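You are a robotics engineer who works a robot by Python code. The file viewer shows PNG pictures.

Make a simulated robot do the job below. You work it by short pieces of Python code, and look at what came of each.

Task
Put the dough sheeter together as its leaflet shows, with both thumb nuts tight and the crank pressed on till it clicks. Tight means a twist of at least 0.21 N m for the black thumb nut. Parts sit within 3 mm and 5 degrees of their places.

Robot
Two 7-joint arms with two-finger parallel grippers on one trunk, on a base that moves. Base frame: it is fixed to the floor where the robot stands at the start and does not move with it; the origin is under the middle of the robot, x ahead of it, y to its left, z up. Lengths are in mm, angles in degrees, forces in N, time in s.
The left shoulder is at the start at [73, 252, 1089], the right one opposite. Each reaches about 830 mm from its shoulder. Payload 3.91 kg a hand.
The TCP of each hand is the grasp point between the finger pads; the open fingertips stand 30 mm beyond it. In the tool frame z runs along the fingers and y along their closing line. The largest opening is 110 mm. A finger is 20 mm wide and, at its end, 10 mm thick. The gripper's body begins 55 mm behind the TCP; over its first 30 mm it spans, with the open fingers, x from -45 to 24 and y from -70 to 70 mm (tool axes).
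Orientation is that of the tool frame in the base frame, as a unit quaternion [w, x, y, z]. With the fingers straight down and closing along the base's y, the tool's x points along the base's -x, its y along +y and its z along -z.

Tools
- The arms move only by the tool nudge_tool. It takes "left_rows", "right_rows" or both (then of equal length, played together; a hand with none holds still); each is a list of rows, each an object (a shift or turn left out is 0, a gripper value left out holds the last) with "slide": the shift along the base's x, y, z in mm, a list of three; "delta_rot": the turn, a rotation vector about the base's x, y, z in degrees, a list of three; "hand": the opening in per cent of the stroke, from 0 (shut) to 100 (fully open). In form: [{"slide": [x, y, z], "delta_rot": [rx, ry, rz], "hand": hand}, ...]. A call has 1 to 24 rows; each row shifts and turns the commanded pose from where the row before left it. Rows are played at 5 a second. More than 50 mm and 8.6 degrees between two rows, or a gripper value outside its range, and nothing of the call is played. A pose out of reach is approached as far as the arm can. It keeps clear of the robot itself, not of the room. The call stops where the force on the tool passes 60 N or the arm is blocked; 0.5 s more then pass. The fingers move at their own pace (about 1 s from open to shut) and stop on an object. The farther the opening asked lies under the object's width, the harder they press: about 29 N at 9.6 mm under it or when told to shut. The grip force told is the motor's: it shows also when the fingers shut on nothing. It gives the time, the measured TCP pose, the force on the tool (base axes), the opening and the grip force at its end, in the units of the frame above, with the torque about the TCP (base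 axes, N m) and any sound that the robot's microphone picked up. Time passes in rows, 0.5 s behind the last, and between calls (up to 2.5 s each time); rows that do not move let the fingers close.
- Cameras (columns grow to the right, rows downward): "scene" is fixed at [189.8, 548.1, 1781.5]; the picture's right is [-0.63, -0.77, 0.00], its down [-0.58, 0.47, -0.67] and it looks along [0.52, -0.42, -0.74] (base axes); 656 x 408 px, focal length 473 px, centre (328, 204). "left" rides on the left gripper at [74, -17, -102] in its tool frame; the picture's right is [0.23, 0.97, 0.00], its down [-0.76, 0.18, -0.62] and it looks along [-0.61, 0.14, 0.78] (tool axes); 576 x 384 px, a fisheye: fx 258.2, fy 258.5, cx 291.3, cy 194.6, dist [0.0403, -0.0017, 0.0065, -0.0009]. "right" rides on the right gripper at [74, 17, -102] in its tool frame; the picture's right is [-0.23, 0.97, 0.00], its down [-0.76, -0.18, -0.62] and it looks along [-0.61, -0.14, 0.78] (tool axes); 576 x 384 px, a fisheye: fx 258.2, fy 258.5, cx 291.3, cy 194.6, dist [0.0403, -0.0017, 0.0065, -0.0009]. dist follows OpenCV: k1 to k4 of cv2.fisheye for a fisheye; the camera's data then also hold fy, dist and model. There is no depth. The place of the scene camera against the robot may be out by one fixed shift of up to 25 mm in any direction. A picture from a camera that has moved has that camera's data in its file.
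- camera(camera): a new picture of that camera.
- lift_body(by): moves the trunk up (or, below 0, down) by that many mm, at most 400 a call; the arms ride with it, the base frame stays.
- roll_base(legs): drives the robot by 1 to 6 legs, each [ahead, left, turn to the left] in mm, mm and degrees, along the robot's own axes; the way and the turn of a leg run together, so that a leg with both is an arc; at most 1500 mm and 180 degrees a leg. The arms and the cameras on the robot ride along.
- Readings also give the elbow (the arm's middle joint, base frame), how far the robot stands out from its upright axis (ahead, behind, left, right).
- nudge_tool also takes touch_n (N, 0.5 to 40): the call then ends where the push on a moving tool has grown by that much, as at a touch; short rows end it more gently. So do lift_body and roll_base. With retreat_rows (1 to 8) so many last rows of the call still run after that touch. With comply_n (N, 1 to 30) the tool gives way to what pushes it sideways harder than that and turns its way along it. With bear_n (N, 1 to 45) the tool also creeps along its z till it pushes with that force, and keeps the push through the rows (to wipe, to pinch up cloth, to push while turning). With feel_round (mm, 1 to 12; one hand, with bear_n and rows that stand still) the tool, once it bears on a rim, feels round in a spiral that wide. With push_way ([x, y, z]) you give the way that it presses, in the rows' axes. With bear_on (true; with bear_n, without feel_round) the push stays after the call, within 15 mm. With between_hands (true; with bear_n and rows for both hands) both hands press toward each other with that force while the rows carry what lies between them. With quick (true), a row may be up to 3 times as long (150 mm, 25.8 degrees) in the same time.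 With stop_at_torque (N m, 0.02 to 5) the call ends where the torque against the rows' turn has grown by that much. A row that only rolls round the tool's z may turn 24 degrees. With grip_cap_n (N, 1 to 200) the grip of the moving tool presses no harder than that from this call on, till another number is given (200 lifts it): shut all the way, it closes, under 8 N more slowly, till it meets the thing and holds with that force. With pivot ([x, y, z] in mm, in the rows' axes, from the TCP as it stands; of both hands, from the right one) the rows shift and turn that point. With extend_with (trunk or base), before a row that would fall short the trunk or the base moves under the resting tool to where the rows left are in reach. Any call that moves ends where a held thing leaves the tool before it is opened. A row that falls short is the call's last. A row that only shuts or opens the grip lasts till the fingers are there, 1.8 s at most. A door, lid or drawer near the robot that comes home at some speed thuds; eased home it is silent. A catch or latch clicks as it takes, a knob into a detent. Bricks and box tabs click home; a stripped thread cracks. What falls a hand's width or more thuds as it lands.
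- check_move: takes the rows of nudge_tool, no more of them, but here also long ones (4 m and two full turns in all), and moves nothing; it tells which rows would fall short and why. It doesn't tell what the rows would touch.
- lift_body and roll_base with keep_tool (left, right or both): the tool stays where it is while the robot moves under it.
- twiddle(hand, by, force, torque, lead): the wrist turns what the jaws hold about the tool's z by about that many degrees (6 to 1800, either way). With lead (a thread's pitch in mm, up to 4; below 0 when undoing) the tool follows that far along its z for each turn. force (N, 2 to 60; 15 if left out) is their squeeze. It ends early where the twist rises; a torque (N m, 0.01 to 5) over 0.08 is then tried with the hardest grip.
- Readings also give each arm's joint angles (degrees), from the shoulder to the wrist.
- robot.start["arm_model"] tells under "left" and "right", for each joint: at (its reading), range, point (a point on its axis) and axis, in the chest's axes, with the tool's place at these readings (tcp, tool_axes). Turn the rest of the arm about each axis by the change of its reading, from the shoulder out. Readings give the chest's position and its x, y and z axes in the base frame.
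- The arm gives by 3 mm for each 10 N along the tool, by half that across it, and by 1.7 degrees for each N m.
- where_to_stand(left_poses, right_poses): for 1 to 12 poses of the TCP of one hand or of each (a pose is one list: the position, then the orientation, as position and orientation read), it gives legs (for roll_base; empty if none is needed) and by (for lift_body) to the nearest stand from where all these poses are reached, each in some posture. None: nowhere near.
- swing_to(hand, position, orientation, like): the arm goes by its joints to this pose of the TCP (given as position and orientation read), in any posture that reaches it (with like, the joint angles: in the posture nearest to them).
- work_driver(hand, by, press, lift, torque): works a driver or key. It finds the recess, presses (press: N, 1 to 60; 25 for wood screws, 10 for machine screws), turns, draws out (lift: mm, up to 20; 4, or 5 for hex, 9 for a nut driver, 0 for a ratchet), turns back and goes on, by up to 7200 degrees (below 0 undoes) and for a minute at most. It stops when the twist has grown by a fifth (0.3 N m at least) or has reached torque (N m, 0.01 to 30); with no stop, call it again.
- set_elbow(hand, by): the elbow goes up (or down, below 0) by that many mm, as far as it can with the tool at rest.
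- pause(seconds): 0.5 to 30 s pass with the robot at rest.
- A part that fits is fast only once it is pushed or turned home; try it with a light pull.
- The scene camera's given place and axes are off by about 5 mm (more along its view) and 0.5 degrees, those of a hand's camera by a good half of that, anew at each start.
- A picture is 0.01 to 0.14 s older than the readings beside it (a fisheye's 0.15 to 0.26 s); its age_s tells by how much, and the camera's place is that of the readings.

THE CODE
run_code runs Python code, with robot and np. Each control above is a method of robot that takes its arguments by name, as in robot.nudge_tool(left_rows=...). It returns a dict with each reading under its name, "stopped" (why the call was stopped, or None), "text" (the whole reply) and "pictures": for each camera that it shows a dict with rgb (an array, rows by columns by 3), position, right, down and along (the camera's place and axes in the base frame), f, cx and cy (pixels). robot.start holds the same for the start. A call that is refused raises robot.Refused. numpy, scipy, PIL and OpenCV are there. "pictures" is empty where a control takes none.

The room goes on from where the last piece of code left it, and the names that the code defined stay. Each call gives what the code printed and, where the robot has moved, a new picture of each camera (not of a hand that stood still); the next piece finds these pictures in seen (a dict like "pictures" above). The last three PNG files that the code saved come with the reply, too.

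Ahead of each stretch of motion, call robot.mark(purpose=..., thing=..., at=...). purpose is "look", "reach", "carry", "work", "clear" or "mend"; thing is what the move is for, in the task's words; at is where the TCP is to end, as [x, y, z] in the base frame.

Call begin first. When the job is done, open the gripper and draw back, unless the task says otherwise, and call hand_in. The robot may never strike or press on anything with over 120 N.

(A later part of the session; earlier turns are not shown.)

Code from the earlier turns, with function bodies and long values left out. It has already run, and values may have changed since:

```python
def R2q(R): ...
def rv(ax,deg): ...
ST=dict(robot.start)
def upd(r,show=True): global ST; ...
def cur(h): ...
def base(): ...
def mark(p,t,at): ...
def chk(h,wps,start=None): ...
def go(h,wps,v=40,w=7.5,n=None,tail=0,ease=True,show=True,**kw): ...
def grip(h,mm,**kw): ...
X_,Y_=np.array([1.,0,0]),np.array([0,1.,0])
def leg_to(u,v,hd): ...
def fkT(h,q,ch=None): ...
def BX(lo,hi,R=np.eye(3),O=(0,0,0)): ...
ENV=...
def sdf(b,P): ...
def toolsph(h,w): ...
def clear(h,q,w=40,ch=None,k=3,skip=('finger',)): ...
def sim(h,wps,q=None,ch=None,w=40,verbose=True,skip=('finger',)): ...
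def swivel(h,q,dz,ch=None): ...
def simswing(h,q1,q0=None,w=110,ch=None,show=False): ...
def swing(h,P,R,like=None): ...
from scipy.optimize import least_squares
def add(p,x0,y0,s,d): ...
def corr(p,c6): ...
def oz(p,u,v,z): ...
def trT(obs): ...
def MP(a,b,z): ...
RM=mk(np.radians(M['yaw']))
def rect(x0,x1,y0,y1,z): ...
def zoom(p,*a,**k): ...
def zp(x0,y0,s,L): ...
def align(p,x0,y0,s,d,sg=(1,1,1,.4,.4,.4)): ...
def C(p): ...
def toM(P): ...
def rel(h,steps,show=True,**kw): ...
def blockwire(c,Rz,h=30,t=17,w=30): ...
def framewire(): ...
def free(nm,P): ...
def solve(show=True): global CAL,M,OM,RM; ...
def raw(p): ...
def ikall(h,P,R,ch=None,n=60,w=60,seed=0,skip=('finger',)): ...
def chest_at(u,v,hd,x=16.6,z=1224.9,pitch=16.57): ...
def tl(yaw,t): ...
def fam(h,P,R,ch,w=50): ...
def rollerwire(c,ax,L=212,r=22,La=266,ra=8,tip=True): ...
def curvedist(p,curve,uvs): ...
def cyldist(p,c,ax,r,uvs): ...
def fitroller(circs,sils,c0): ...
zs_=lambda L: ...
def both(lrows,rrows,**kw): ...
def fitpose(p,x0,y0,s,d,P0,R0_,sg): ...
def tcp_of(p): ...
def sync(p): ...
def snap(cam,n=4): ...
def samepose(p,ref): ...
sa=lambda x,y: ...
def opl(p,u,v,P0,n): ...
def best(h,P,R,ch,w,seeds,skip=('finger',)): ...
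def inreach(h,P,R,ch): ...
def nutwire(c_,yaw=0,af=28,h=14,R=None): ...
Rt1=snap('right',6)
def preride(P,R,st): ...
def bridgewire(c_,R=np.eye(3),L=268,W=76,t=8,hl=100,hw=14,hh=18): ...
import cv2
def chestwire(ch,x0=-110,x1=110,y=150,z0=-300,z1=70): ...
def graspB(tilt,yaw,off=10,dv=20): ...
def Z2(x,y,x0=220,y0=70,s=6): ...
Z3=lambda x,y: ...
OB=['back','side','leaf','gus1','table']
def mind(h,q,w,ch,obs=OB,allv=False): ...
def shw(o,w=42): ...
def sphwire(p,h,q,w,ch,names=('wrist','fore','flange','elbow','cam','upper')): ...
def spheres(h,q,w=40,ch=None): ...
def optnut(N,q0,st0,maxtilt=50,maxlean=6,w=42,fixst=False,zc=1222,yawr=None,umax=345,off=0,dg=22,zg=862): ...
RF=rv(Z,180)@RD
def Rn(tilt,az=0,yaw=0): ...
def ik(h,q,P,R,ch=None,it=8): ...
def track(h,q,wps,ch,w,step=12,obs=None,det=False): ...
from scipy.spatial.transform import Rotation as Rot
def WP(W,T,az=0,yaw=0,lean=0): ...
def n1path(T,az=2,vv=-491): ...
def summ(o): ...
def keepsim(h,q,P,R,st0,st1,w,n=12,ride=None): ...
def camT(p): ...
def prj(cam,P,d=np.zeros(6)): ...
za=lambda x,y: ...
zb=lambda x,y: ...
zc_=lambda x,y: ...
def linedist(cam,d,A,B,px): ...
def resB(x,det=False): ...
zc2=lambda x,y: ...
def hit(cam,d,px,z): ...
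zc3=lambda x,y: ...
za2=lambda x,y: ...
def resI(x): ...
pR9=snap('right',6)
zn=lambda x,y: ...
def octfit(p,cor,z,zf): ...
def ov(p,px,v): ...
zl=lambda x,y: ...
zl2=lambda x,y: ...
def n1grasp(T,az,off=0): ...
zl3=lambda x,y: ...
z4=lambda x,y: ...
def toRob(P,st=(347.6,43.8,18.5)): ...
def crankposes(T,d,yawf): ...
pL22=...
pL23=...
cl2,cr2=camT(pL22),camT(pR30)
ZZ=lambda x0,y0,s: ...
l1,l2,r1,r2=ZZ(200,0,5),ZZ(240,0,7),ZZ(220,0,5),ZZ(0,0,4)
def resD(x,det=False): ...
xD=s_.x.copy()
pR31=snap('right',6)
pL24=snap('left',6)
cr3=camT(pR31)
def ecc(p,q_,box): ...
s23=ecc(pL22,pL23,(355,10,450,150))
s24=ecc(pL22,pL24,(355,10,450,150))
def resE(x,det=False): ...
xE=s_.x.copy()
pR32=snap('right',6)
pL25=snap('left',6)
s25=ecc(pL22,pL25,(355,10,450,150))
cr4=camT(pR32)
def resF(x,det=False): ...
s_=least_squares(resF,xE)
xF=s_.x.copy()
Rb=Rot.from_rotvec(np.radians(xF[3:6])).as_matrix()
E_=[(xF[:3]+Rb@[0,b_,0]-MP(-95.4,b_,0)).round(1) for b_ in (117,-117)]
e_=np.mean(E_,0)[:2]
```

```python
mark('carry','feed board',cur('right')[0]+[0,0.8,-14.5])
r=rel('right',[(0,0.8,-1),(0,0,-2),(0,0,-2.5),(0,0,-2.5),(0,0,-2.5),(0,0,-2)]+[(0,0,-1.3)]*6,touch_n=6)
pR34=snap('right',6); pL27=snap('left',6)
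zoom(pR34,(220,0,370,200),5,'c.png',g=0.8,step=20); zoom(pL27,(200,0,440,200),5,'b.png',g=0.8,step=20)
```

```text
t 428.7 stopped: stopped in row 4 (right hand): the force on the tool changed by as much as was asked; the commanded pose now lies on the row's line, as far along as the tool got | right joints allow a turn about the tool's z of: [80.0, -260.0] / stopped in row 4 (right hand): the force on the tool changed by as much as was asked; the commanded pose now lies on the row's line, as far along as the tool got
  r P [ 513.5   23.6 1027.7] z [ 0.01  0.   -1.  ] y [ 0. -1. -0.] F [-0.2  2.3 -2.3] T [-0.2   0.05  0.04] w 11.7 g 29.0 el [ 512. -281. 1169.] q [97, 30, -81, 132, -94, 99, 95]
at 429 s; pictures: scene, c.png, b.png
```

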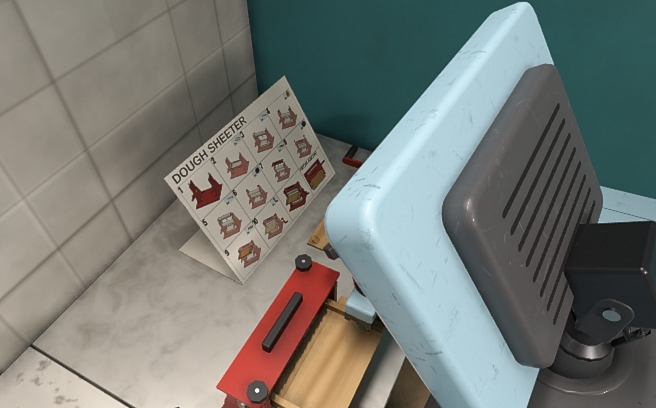

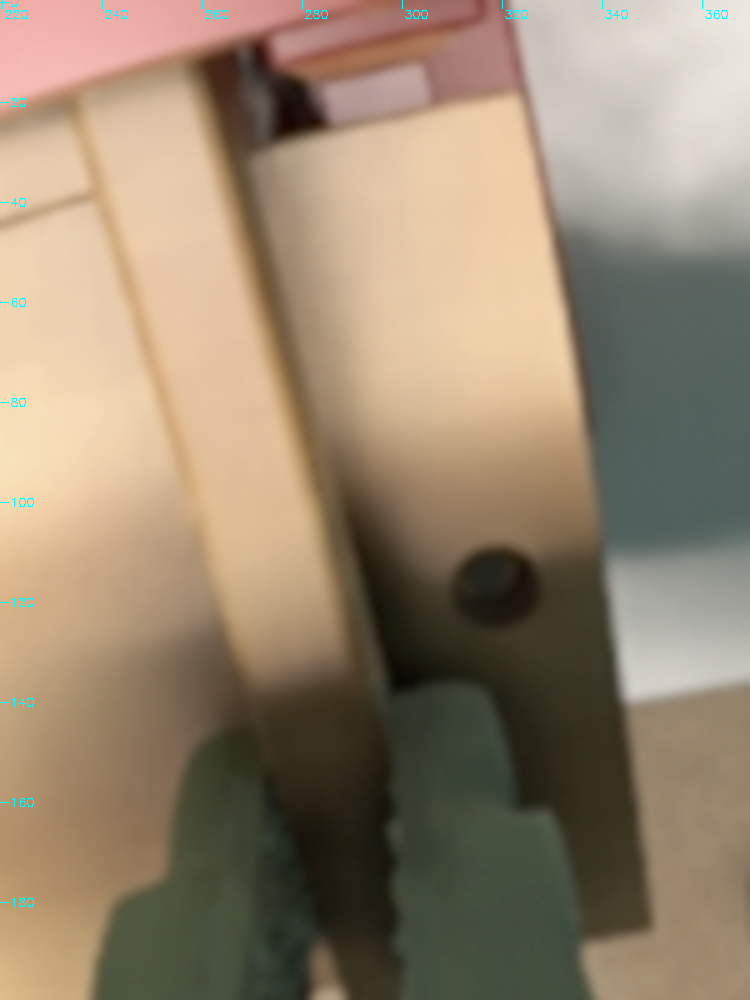

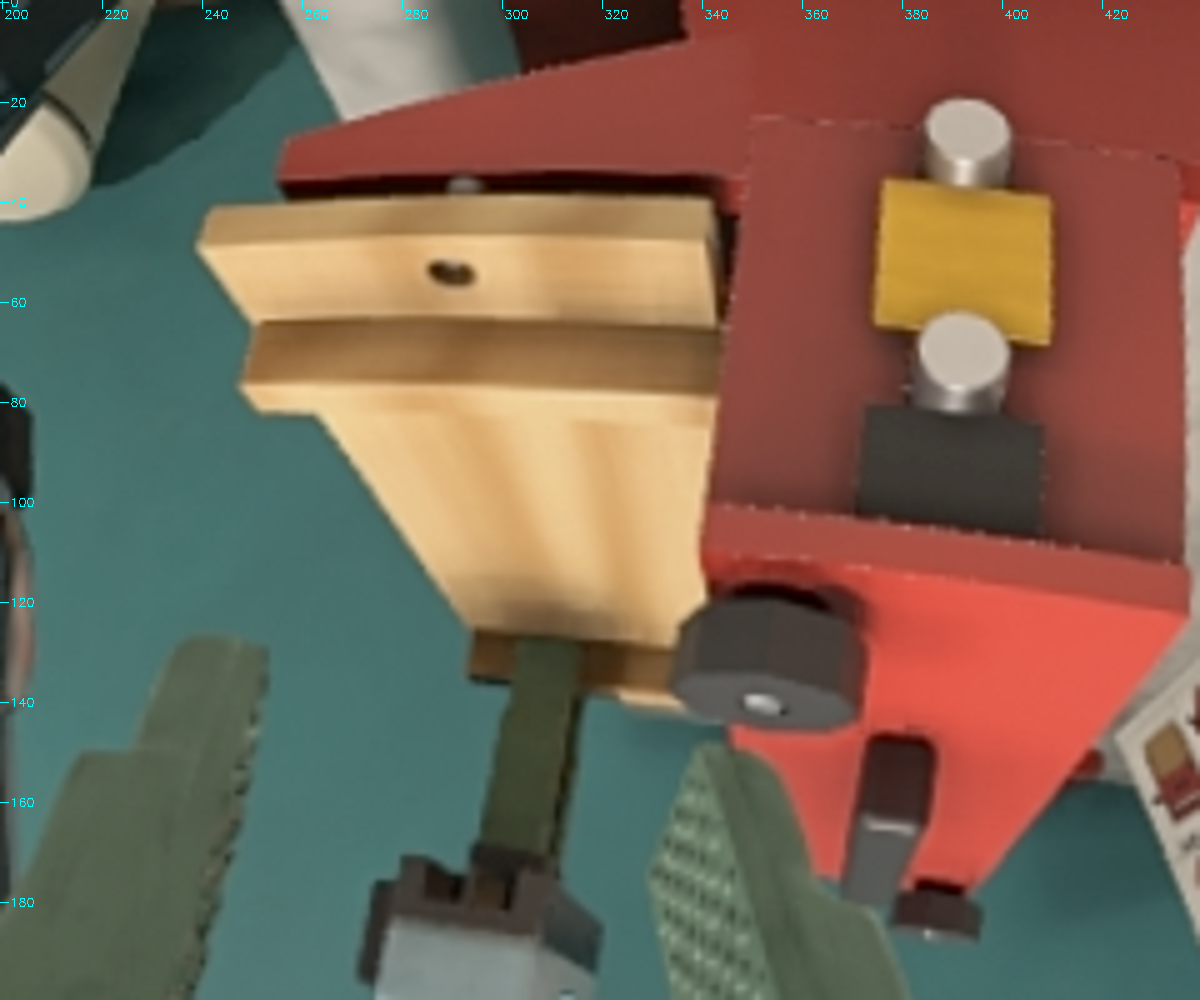

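```python
mark('carry','feed board',cur('right')[0]+[0,1.2,-12])
r=rel('right',[(0,0.9,-1),(0,0.3,-2),(0,0.1,-2.5),(0,0,-2.5),(0,0,-2)]+[(0,0,-1.3)]*7,touch_n=12)
pR35=snap('right',6); pL28=snap('left',6)
zoom(pR35,(220,0,370,200),5,'c.png',g=0.8,step=20); zoom(pL28,(200,0,440,200),5,'b.png',g=0.8,step=20)
```

```text
t 431.4 stopped: stopped in row 11 (right hand): the force on the tool changed by as much as was asked; the commanded pose now lies on the row's line, as far along as the tool got | right joints allow a turn about the tool's z of: [80.0, -260.0] / stopped in row 11 (right hand): the force on the tool changed by as much as was asked; the commanded pose now lies on the row's line, as far along as the tool got
  r P [ 513.9   23.3 1015.6] z [ 0.01  0.01 -1.  ] y [ 0.   -1.   -0.01] F [-0.4  0.2 -2.3] T [-0.09  0.05 -0.03] w 11.7 g 28.6 el [ 511. -283. 1165.] q [96, 30, -82, 132, -96, 98, 95]
at 431 s; pictures: scene, right, c.png, b.png
```

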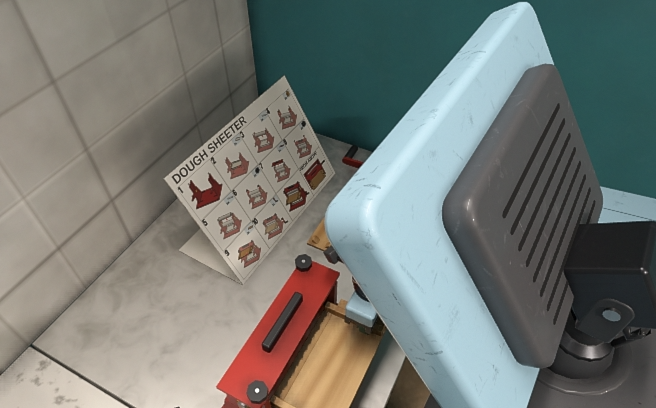

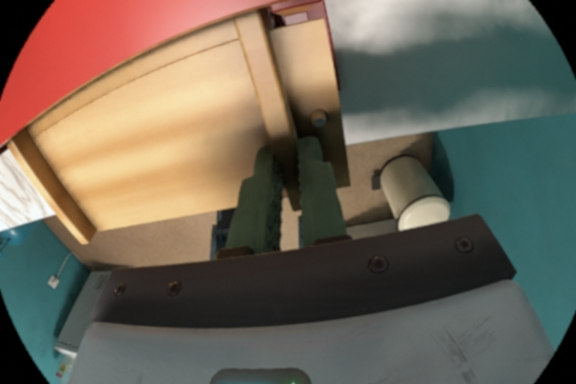

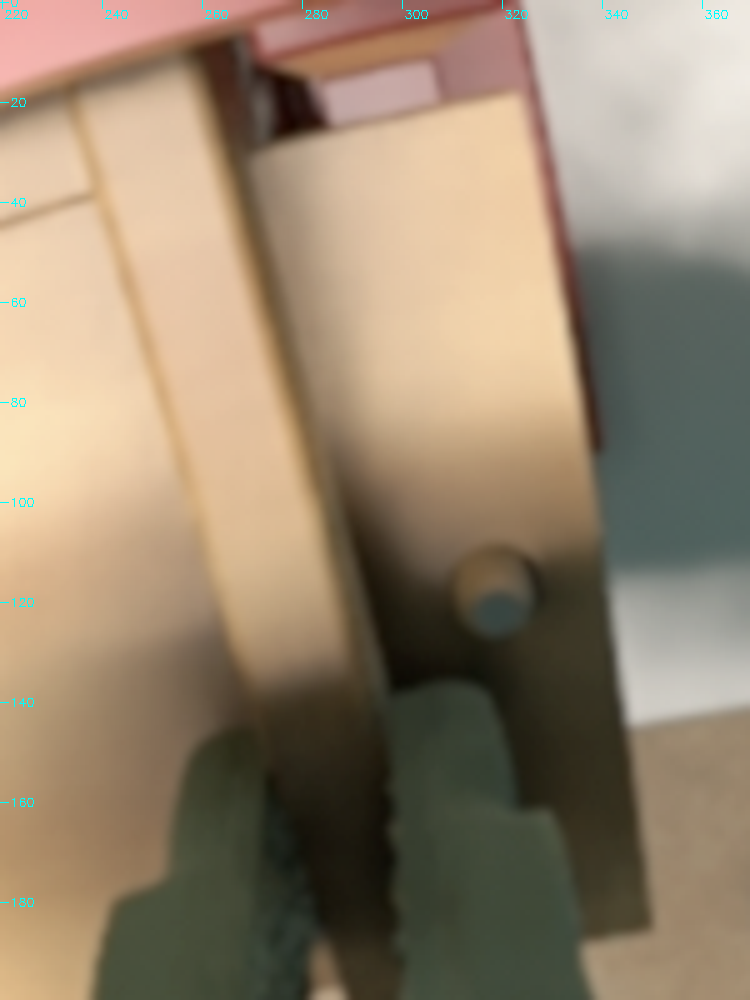

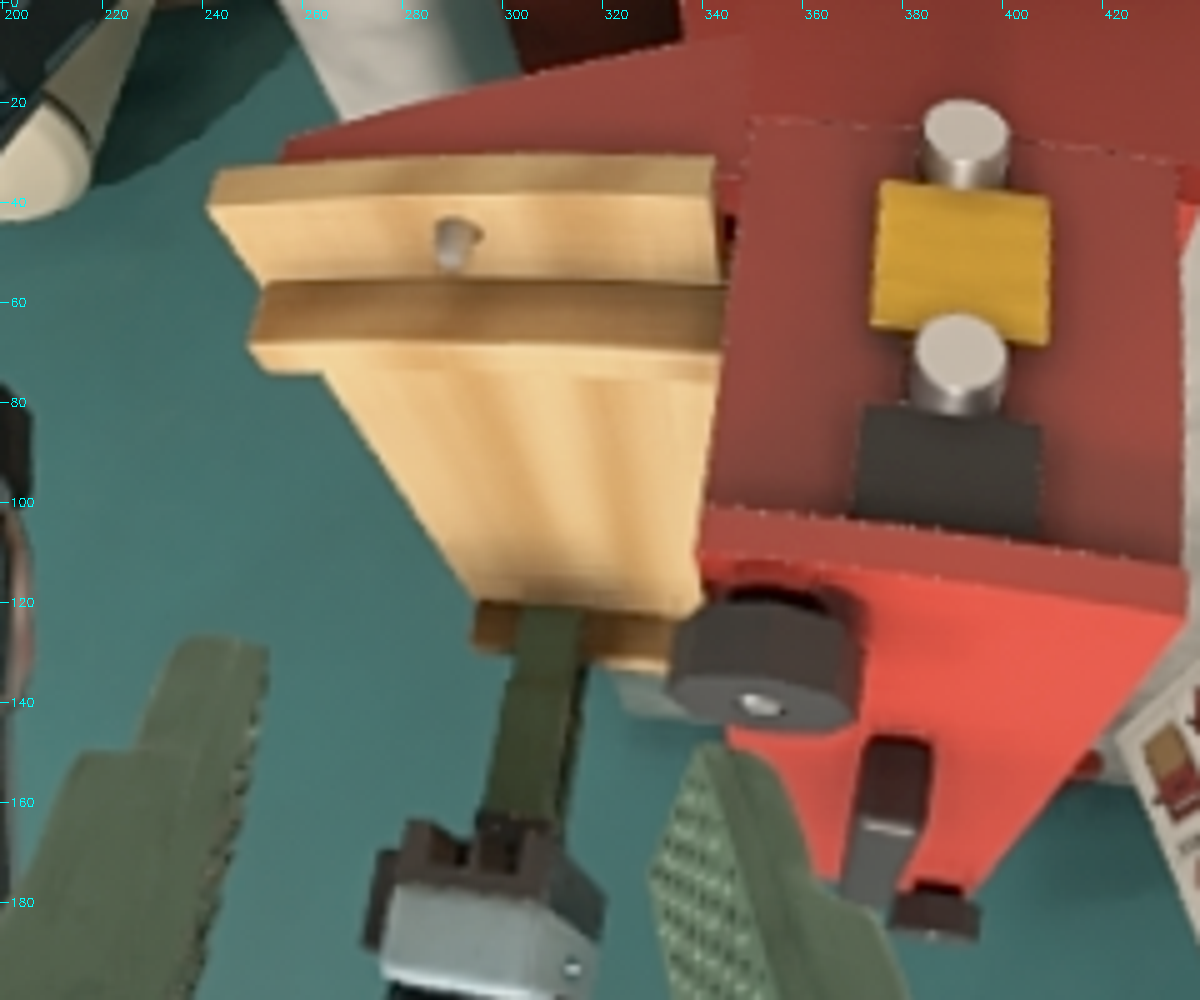

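```python
ENV['board']=(MP(-85,0,985),RM,np.array([60,129,13.]))
OBM=OB+['bridge','handle','cheekR','armR','lowR','nutR','board']
for z in (863.5,873): print(z,[oz(Rt1,*zp(10,60,5,[p])[0],z).round(1)[:2] for p in [(193,70),(178,283),(200,327),(935,76),(925,138),(990,505)]])
z9=ZZ(200,0,5); print([oz(pR9,*z9(*p),866).round(1)[:2] for p in [(564,889),(574,946),(637,939),(568,696),(592,696),(755,685)]])
P,R=cur('right'); qr=np.array(ST['right_joint angles'])
q0=ik('right',qr,P+[0,-30,45],R,None,30)
res=[]
for st in [(u_,v_,h_) for u_ in (290,320,345) for v_ in (100,125,150) for h_ in (-5,3,10)]:
  ch=chest_at(*st,z=1222)
  for yawf in (0,180):
    G,Rg,F,Rf=crankposes(33,27,yawf)
    qs=ik('right',np.array([81,94,-82,107,-94,72,7.]),np.array([620,-330,1030.]),RF,ch,60)
    wc=[(np.array([640,-340,1020.]),Rn(5,0,yawf*0.6)),(G-Rg[:,2]*30+[0,0,15],Rg),(G,Rg),(G+[0,20,70],Rg),(np.array([690,-300,1000.]),Rn(-5,0,yawf)),(F+[0,-60,0],Rf),(F,Rf)]
    q2,o=track('right',qs,wc,ch,16,obs=OBM,step=20)
    res.append((round(min(x[0][0] for x in o[:-1])),st,yawf,float(max(x[2] for x in o)),o[2][3].astype(int).tolist(),o[-1][3].astype(int).tolist()))
for x in sorted(res,key=lambda x:(x[2],-x[0])):
    if x[3]<1 and x[0]>=8: print(x)
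```

```text
863.5 [array([ 709.8, -459.7]), array([ 692.2, -486.4]), array([ 691.7, -493.7]), array([ 799.6, -481.3]), array([ 797.2, -489.3]), array([ 796. , -550.8])]
873 [array([ 716.7, -456.9]), array([ 700.3, -481.9]), array([ 699.8, -488.7]), array([ 800.7, -477.1]), array([ 798.4, -484.5]), array([ 797.3, -542. ])]
[array([ 731.6, -462.9]), array([ 702.5, -461.7]), array([ 700.1, -487.7]), array([ 815.1, -480.3]), array([ 813.2, -488.8]), array([ 805.2, -547.9])]
(22, (290, 150, -5), 0, 0.0, [74, 80, -83, 82, -88, 32, -7], [92, 25, -96, 78, -57, 112, 53])
(22, (290, 150, 3), 0, 0.0, [82, 93, -98, 87, -81, 25, -8], [85, 37, -87, 88, -59, 112, 60])
(22, (290, 150, 10), 0, 0.0, [94, 104, -112, 90, -78, 22, -12], [83, 48, -86, 96, -58, 108, 62])
(22, (320, 150, -5), 0, 0.1, [76, 85, -88, 87, -88, 29, -6], [88, 29, -91, 87, -59, 112, 59])
(22, (320, 150, 3), 0, 0.0, [85, 97, -103, 91, -82, 23, -8], [84, 41, -87, 96, -59, 109, 64])
(22, (320, 150, 10), 0, 0.0, [98, 109, -116, 94, -81, 23, -13], [82, 51, -86, 103, -58, 105, 65])
(22, (345, 125, 10), 0, 0.0, [97, 113, -116, 102, -93, 22, -2], [81, 49, -88, 108, -58, 101, 70])
(22, (345, 150, -5), 0, 0.0, [78, 89, -92, 91, -88, 27, -6], [84, 31, -88, 93, -60, 112, 64])
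(22, (345, 150, 3), 0, 0.0, [89, 101, -107, 95, -83, 22, -9], [83, 43, -88, 102, -59, 106, 66])
(22, (345, 150, 10), 0, 0.0, [101, 113, -118, 97, -83, 24, -13], [81, 53, -87, 109, -58, 102, 68])
(21, (320, 125, 10), 0, 0.0, [94, 109, -113, 99, -91, 21, 0], [82, 47, -87, 102, -57, 103, 67])
(20, (290, 125, 10), 0, 0.0, [90, 104, -109, 95, -89, 21, 0], [84, 45, -87, 95, -57, 107, 64])
(18, (290, 125, 3), 0, 0.0, [80, 93, -96, 92, -92, 24, 3], [85, 34, -86, 87, -59, 111, 62])
(18, (320, 125, 3), 0, 0.0, [83, 98, -101, 97, -93, 23, 4], [84, 37, -87, 95, -58, 108, 66])
(18, (345, 125, 3), 0, 0.0, [86, 101, -105, 100, -95, 22, 4], [83, 39, -88, 101, -58, 105, 69])
(16, (290, 125, -5), 0, 0.0, [74, 81, -83, 87, -95, 32, 2], [90, 22, -94, 77, -57, 113, 56])
(16, (320, 125, -5), 0, 0.0, [76, 86, -87, 92, -96, 29, 4], [86, 25, -89, 86, -60, 112, 62])
(16, (345, 125, -5), 0, 0.0, [77, 89, -91, 96, -97, 27, 5], [84, 28, -87, 92, -60, 111, 66])
(12, (345, 100, 10), 0, 0.0, [95, 113, -115, 107, -104, 21, 11], [82, 45, -88, 107, -57, 99, 72])
(11, (290, 100, 10), 0, 0.0, [87, 104, -107, 100, -100, 21, 13], [84, 41, -87, 94, -57, 106, 66])
(11, (320, 100, 10), 0, 0.0, [91, 109, -112, 104, -103, 21, 13], [83, 44, -87, 101, -57, 102, 69])
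(8, (290, 100, 3), 0, 0.0, [79, 93, -95, 97, -102, 25, 14], [84, 31, -86, 86, -59, 111, 64])
(8, (320, 100, 3), 0, 0.0, [81, 98, -100, 101, -104, 23, 16], [83, 33, -87, 93, -58, 107, 68])
(8, (345, 100, 3), 0, 0.0, [84, 101, -104, 105, -106, 22, 16], [83, 36, -87, 99, -58, 104, 71])
(12, (345, 100, 10), 180, 0.0, [82, 111, -107, 107, -104, 16, -165], [74, 45, -77, 107, -61, 105, -105])
(11, (290, 100, 10), 180, 0.0, [79, 103, -101, 100, -100, 19, -166], [79, 41, -80, 94, -59, 109, -112])
(11, (320, 100, 10), 180, 0.0, [81, 108, -105, 104, -102, 17, -165], [77, 43, -79, 101, -60, 106, -108])
(8, (290, 100, 3), 180, 0.0, [76, 93, -92, 97, -102, 25, -166], [82, 30, -83, 86, -60, 112, -115])
(8, (320, 100, 3), 180, 0.0, [76, 98, -95, 101, -104, 22, -164], [80, 33, -82, 93, -60, 109, -111])
(8, (345, 100, 3), 180, 0.0, [77, 101, -98, 105, -106, 20, -163], [78, 35, -82, 99, -60, 107, -107])
at 431 s; pictures: none, as the robot has not moved
```

```python
HUB=np.array([712,-484.5,863.5])
G,Rg,F,Rf=crankposes(32,28,0)
wc=[(P+[0,-8,32],R,30),(P+[15,-90,42],RF,34),(np.array([640,-380,1010.]),Rn(16,0,0),40),(G+[-14,3,36],Rg,40)]
q,o=track('right',qr,[w_[:2] for w_ in wc]+[(G,Rg)],None,34,obs=OBM,step=8); print(summ(o),q.round())
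if min(x[0][0] for x in o[1:])>12:
    mark('clear','feed board',P+[0,-8,32])
    r=grip('right',28)
    mark('reach','crank',G)
    r=go('right',wc,v=38,w=6)
    pR36=snap('right',6); pL29=snap('left',5); sc29=snap('scene',4)
    zoom(pR36,(160,0,460,260),4,'a.png',g=0.7,step=20)
    zoom(pL29,(200,0,440,200),5,'b.png',g=0.8,step=20)
```

```text
(-4.4, 'board', 'finger', [-4, 22, 53, 22, 18], 41, 0.1) [ 77.  65. -76.  64. -89.  41. -11.]
t 432.0 stopped: None | right joints allow a turn about the tool's z of: [80.0, -260.0]
  r P [ 514.7   22.9 1016.7] z [ 0.01  0.01 -1.  ] y [ 0.   -1.   -0.01] F [-0.4  0.3  0. ] T [-0.01  0.    0.04] w 27.6 g 0.1 el [ 513. -283. 1163.] q [96, 30, -82, 131, -96, 98, 95]
t 436.0 stopped: None | right joints allow a turn about the tool's z of: [170.0, -160.0]
  r P [ 717.3 -482.1  919.2] z [ 0.53 -0.01 -0.85] y [-0.01 -1.    0.  ] F [-0.1  0.  -0.1] T [0.02 0.   0.  ] w 39.7 g 0.1 el [ 324. -431. 1161.] q [79, 71, -76, 73, -92, 44, -5]
at 436 s; pictures: scene, right, a.png, b.png
```

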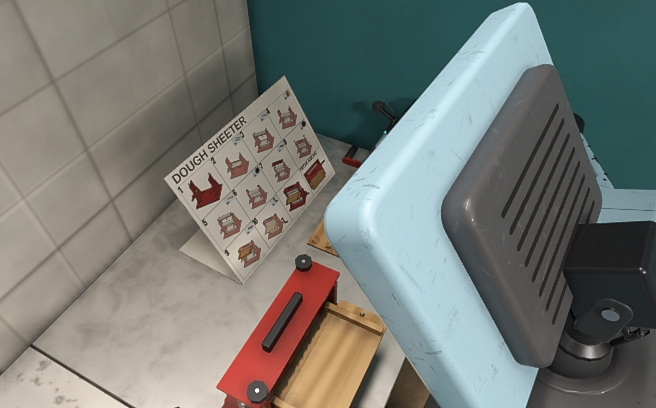

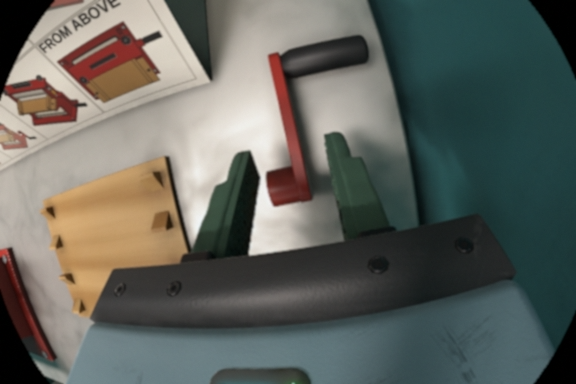

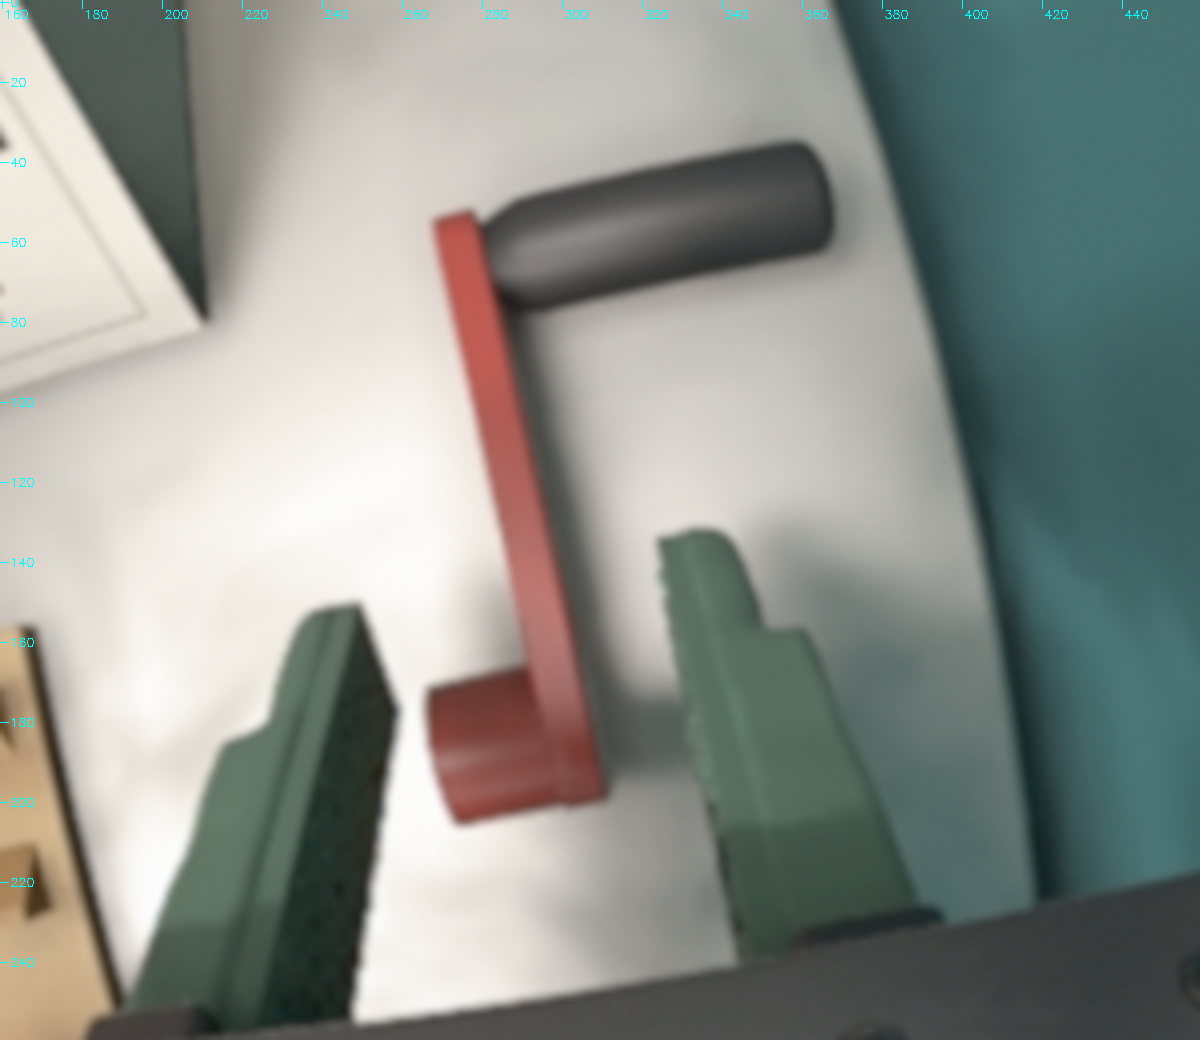

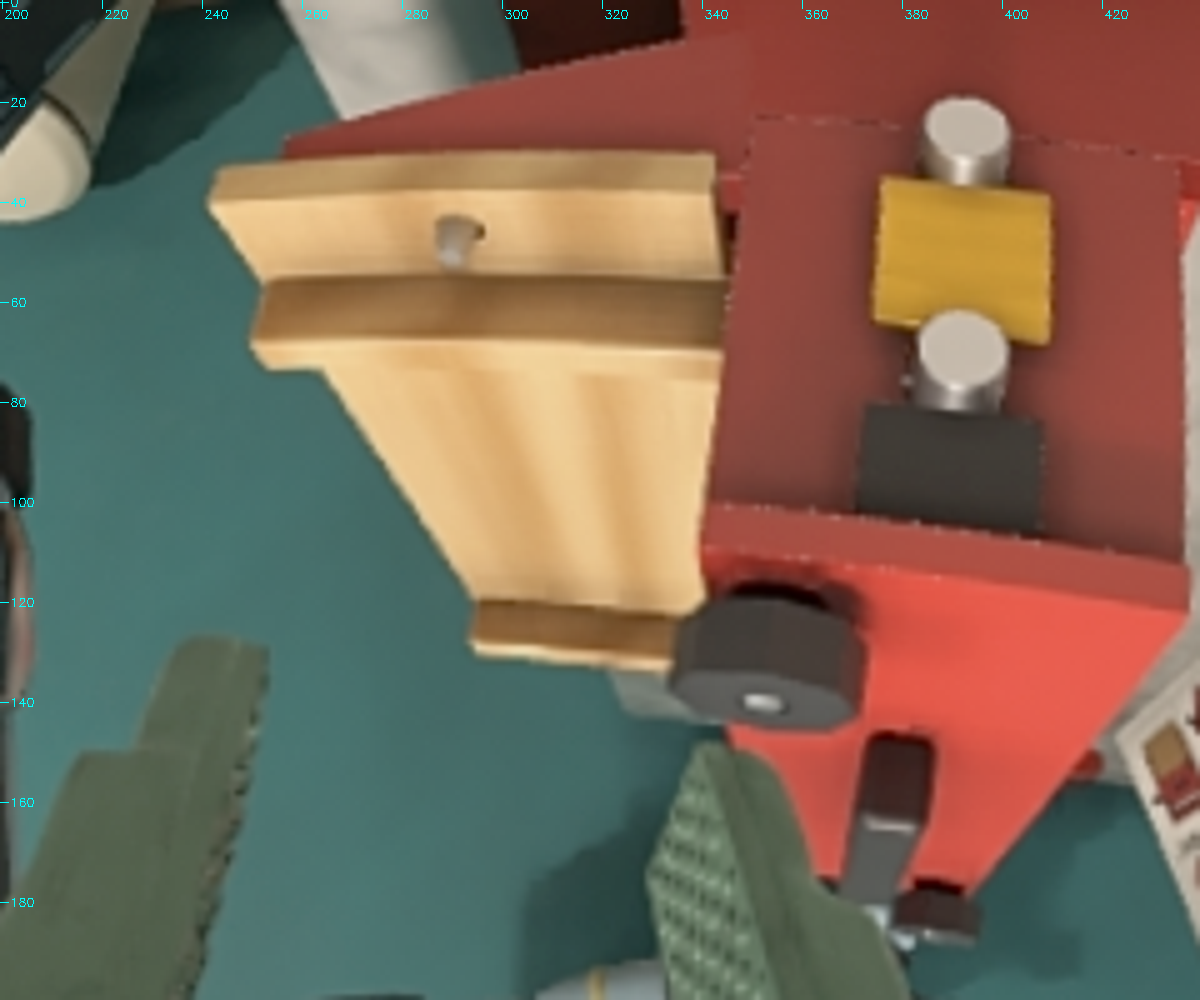

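```python
zk=ZZ(160,0,4)
print(cur('right')[0],camT(pR36)[0])
for nm,p_,z in [('hub far L',(427,689),863),('hub far R',(524,666),863),('hub near L',(456,825),863),('hub near R',(556,805),863),('arm near L',(563,806),872),('arm near R',(608,799),872),('arm far L',(433,219),862),('arm far R',(474,209),862),('arm mid L',(478,420),871),('arm mid R',(522,410),871),('h far1',(540,194),861),('h near1',(560,305),861),('h far2',(780,142),861),('h near2',(800,254),861),('h end',(834,200),861),('leaf',(208,323),851),('wall',(975,480),850.6)]:
    print(nm,oz(pR36,*zk(*p_),z).round(1))
```

```text
[ 716.97 -482.51  919.39] [ 725.79 -500.56 1042.1 ]
hub far L [ 726.5 -460.9  863. ]
hub far R [ 727.  -478.6  863. ]
hub near L [ 701.7 -461.   863. ]
hub near R [ 702.  -479.4  863. ]
arm near L [ 702.8 -481.6  872. ]
arm near R [ 702.6 -489.2  872. ]
arm far L [ 811.6 -478.4  862. ]
arm far R [ 811.5 -486.2  862. ]
arm mid L [ 769.3 -480.2  871. ]
arm mid R [ 769.3 -487.8  871. ]
h far1 [ 811.9 -498.4  861. ]
h near1 [ 789.5 -497.5  861. ]
h far2 [ 813.4 -543.7  861. ]
h near2 [ 790.7 -541.7  861. ]
h end [ 800.1 -550.5  861. ]
leaf [ 808.7 -428.2  851. ]
wall [ 745.9 -567.4  850.6]
at 436 s; pictures: none, as the robot has not moved
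```

```python
Rg=Rn(32,1.4,0); low=Rg@np.array([-10,0,30.]); G=np.array([714.2+25.5,-484.6,853.8])-low
mark('reach','crank',G)
r=go('right',[(G,Rg)],v=6,touch_n=5)
pR37=snap('right',6)
zoom(pR37,(160,0,460,260),4,'a.png',g=0.7,step=20)
```

```text
t 438.2 stopped: None | right joints allow a turn about the tool's z of: [180.0, -160.0]
  r P [ 733.6 -481.8  884.4] z [ 0.53  0.02 -0.85] y [ 0.02 -1.   -0.01] F [ 0.2  0.1 -0.5] T [ 0.    0.   -0.02] w 39.7 g 0.0 el [ 347. -417. 1140.] q [76, 65, -76, 64, -88, 42, -13]
at 438 s; pictures: scene, right, a.png
```

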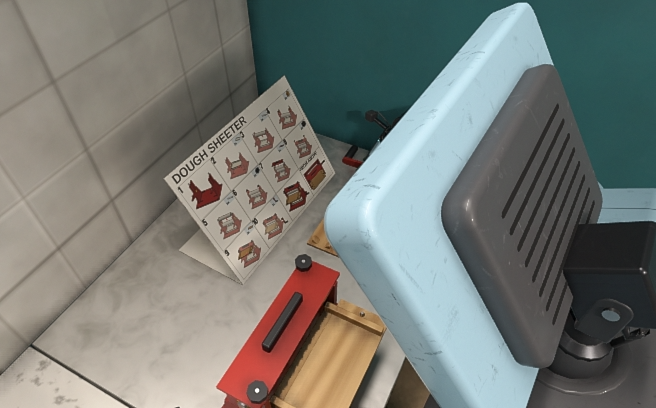

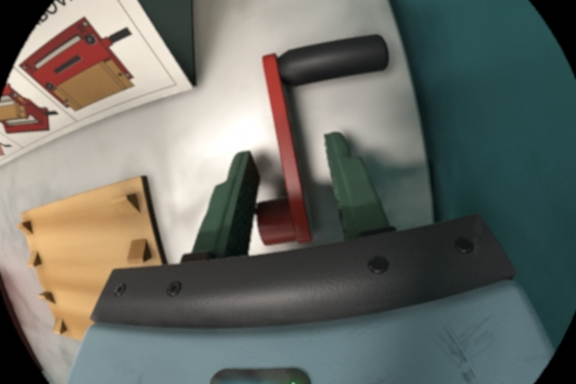

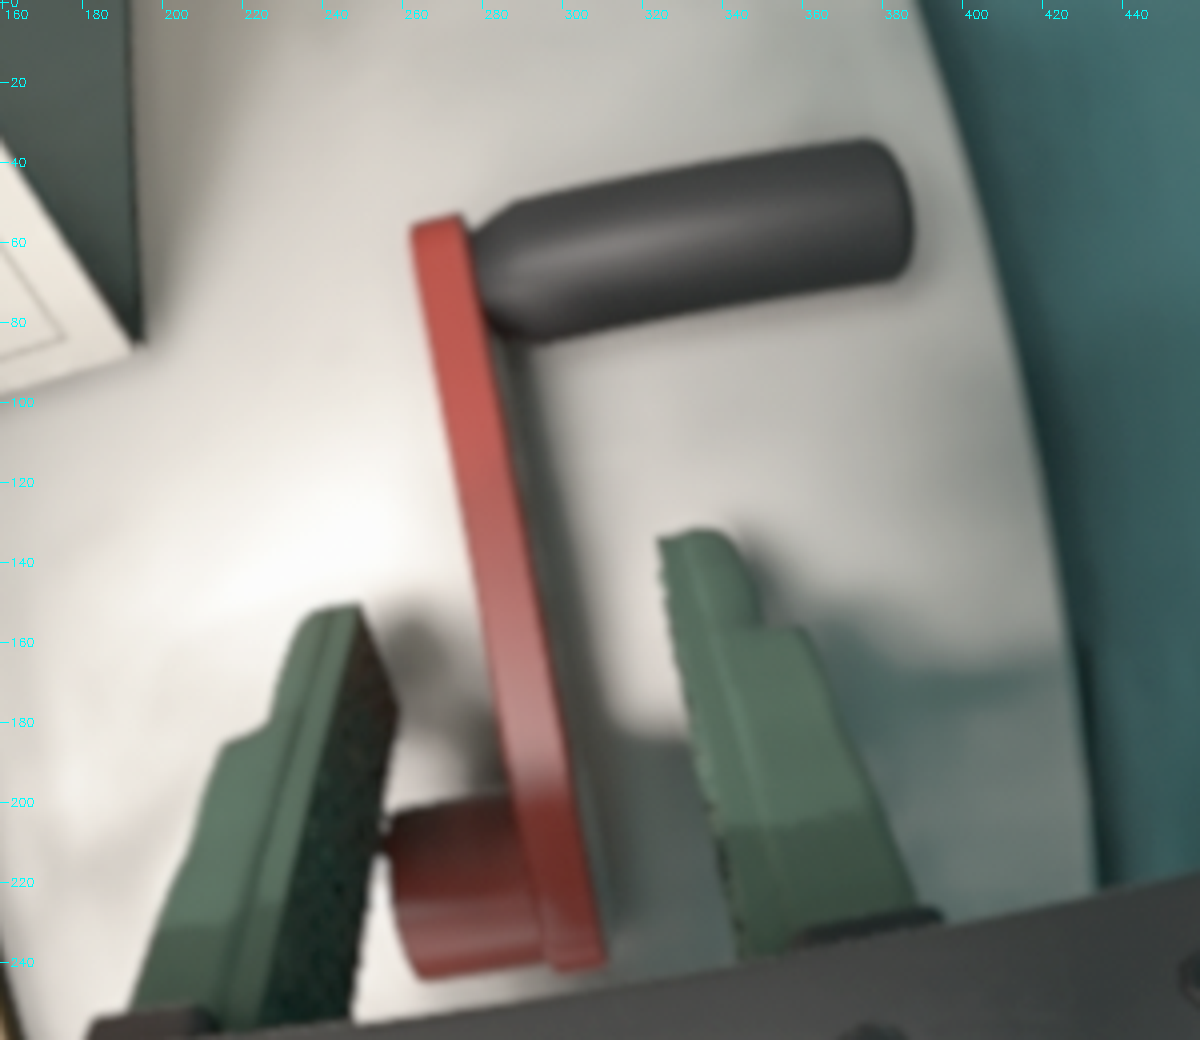

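```python
P,R=cur('right'); print(P,camT(pR37)[0])
for z in (859,861,863,865,867):
    o1=[oz(pR36,*zk(*p_),z) for p_ in [(427,689),(456,825),(453,214),(834,200)]]
    o2=[oz(pR37,*zk(*p_),z) for p_ in [(392,811),(421,981),(436,220),(916,218)]]
    h1=(o1[0]+o1[1])/2; h2=(o2[0]+o2[1])/2
    print(z,h1.round(1),h2.round(1),'dia',np.linalg.norm(o1[0]-o1[1]).round(1),np.linalg.norm(o2[0]-o2[1]).round(1),'len',np.linalg.norm(o1[2]-h1).round(1),np.linalg.norm(o2[2]-h2).round(1),np.linalg.norm(o1[3]-h1).round(1),np.linalg.norm(o2[3]-h2).round(1),(R.T@(h2-P)).round(1))
r=grip('right',0)
pR38=snap('right',6); PK,RK=cur('right')
zoom(pR38,(160,0,460,260),4,'a.png',g=0.7,step=20)
```

```text
[ 733.74 -485.22  885.44] [ 743.55 -503.84 1007.99]
859 [ 713.8 -460.1  859. ] [ 712.1 -460.7  859. ] dia 25.3 26.9 len 101.5 103.4 126.0 128.5 [-31.9 -25.   11.4]
861 [ 713.9 -460.5  861. ] [ 712.5 -461.3  861. ] dia 25.0 26.5 len 100.4 102.0 124.6 126.8 [-30.5 -24.4   9.9]
863 [ 714.1 -460.9  863. ] [ 713.  -461.9  863. ] dia 24.8 26.2 len 99.3 100.6 123.2 125.1 [-29.1 -23.8   8.4]
865 [ 714.2 -461.4  865. ] [ 713.4 -462.4  865. ] dia 24.5 25.8 len 98.2 99.2 121.9 123.4 [-27.6 -23.2   6.9]
867 [ 714.3 -461.8  867. ] [ 713.8 -463.   867. ] dia 24.2 25.5 len 97.1 97.8 120.5 121.6 [-26.2 -22.6   5.4]
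t 438.9 stopped: None | right joints allow a turn about the tool's z of: [180.0, -160.0]
  r P [ 733.7 -481.7  884.4] z [ 0.53  0.02 -0.85] y [ 0.02 -1.   -0.01] F [0.  0.3 0. ] T [-0.02 -0.01  0.  ] w 7.4 g 29.1 el [ 348. -419. 1139.] q [76, 65, -75, 64, -88, 42, -13]
at 439 s; pictures: scene, right, a.png
```

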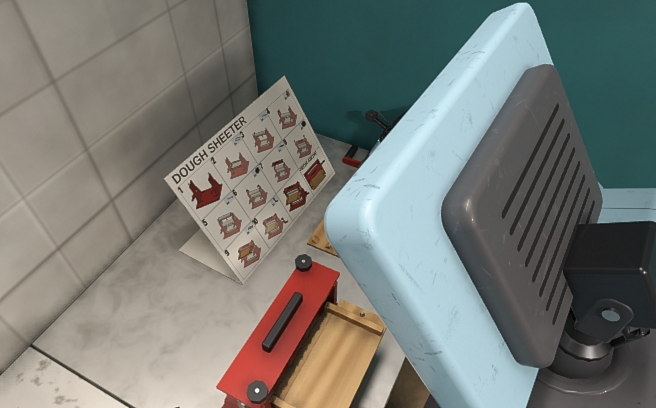

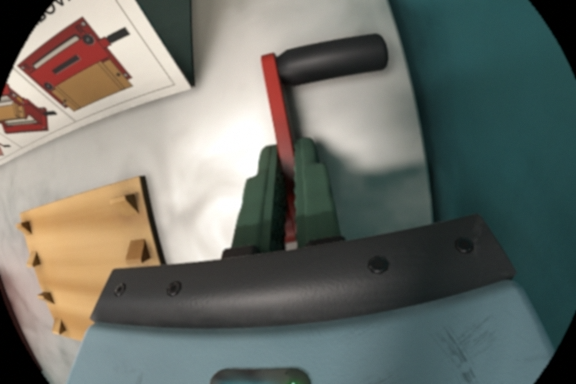

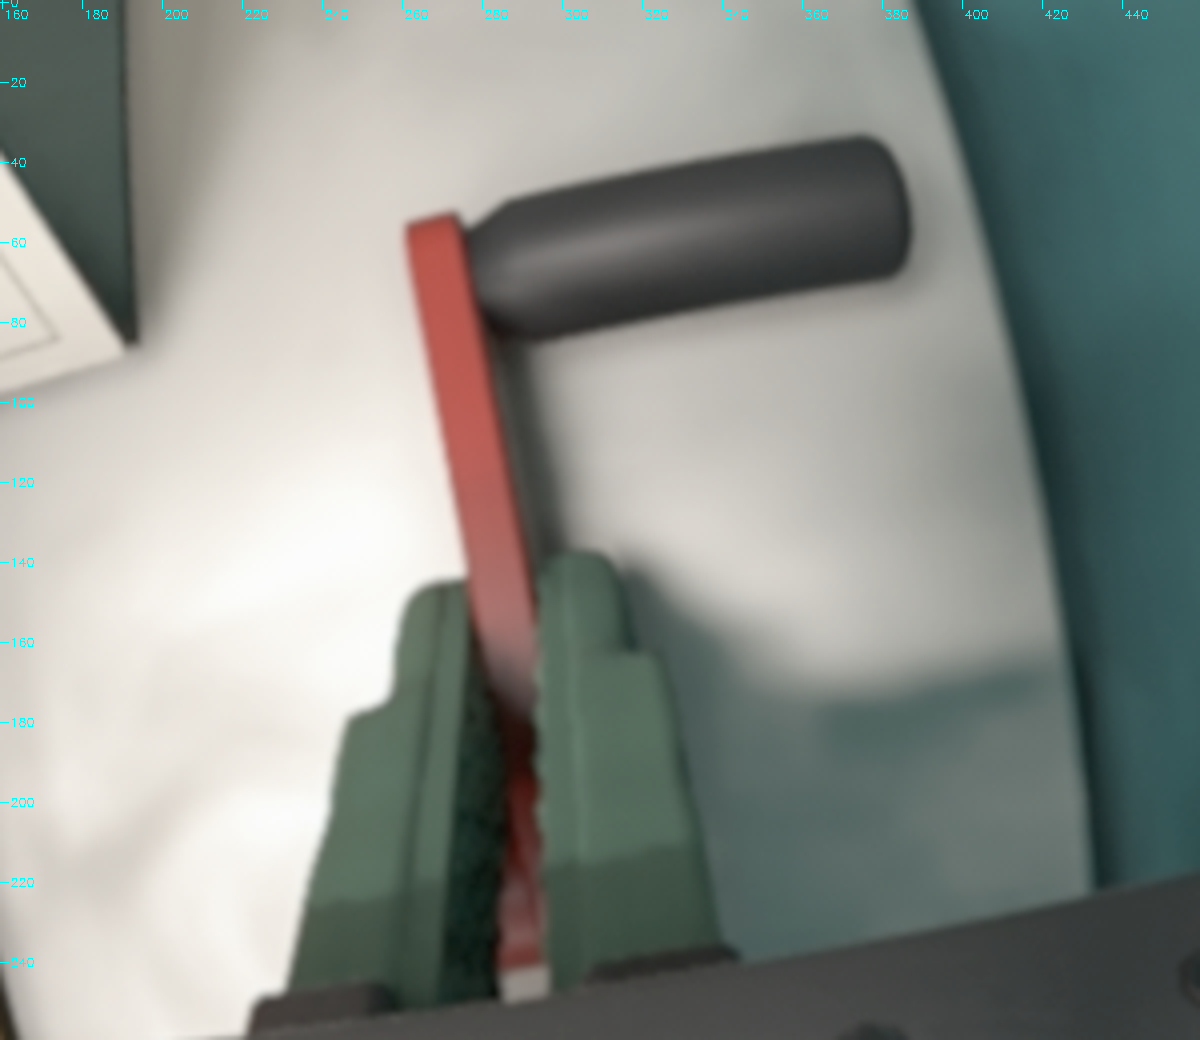

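```python
HT=np.array([-28.2,-24,7.8])
RfK=RM@rv(Y_,88.7)@Rn(32,0,0)
def Fpos(b): return MP(0,b,964.5)-RfK@HT
qr=np.array(ST['right_joint angles'])
w1=[(PK+[-2,4,30],RK),(np.array([715,-440,965.]),Rn(24,0,0)),(np.array([690,-320,1010.]),Rn(-5,0,0))]
q,o=track('right',qr,w1,None,8,obs=OBM,step=8); print(summ(o),q.round())
STK=(335,125,10); b0=base(); st0=(*b0[0],b0[1]); m=100
for t in np.linspace(0,1,13)[1:]:
    ch=chest_at(*(np.array(st0)*(1-t)+np.array(STK)*t),z=1222); q=ik('right',q,*w1[-1],ch,15); m=min(m,mind('right',q,8,ch,OBM))
w2=[(Fpos(-250)+[10,0,15],RM@Rn(-45,0,0)),(Fpos(-182),RfK)]
q,o2=track('right',q,w2+[(Fpos(-133),RfK)],ch,8,obs=OBM,step=8); print(m,summ(o2),q.round(),Fpos(-133))
print(fkT('left',np.array(ST['left_joint angles']),ch)[0].round())
if summ(o)[0]>10 and m>12 and summ(o2)[0]>5:
    mark('carry','crank',Fpos(-133))
    r=go('right',w1,v=26,w=6)
    r=robot.roll_base(legs=[leg_to(*STK)],keep_tool='right'); upd(r); print(base())
    if not r['stopped']:
        c_=chk('right',w2+[(Fpos(-128),RfK)])
        if 'every row' in c_['text']:
            r=go('right',w2,v=26,w=7)
    pR39=snap('right',8)
    zoom(pR39,(0,0,576,384),2,'a.png',g=0.7,step=50,pts=framewire())
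```

```text
(19.6, 'side', 'body', [20, 25, 58], 42, 0.1) [ 98.  57. -79.  82. -94.  97.  20.]
48.61054213686697 (12.4, 'cheekR', 'finger', [49, 30, 12], 89, 0.1) [ 83.  48. -88. 105. -57. 101.  69.] [649.25 -35.61 945.21]
[ 639.  398. 1124.]
t 441.4 stopped: None | right joints allow a turn about the tool's z of: [150.0, -190.0]
  r P [ 689.5 -317.1 1009. ] z [-0.09  0.   -1.  ] y [-0. -1. -0.] F [ 0.1  0.3 -1.7] T [0.01 0.03 0.  ] w 7.4 g 28.7 el [ 406. -394. 1191.] q [97, 56, -79, 82, -94, 97, 20]
t 444.5 stopped: None | 
  l P [ 640.4  395.2 1122.7] z [-0.1  -0.75 -0.65] y [ 0.99 -0.14 -0.  ] F [-0.2  0.1 -0.2] T [ 0.01 -0.    0.04] w 47.7 g 0.1 el [ 404.  702. 1189.] q [88, 71, -63, 120, 132, -76, -61]
  r P [ 688.7 -317.5 1007.8] z [-0.09  0.01 -1.  ] y [-0. -1. -0.] F [-0.1 -0.6 -0.4] T [ 0.01 -0.02 -0.05] w 7.4 g 29.3 el [ 430. -450. 1232.] q [93, 103, -82, 124, -88, 88, 31]
(array([335.36, 123.58]), 9.700000000000003)
CHK right every row is in reach
t 447.2 stopped: None | right joints allow a turn about the tool's z of: [130.0, -240.0]
  r P [648.7 -83.6 946.4] z [-0.83 -0.01 -0.55] y [ 0.01 -1.    0.  ] F [ 0.7  0.  -1. ] T [ 0.04 -0.02  0.  ] w 7.4 g 28.7 el [ 650. -336. 1129.] q [82, 55, -88, 107, -59, 104, 64]
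at 447 s; pictures: scene, right, left, a.png
```

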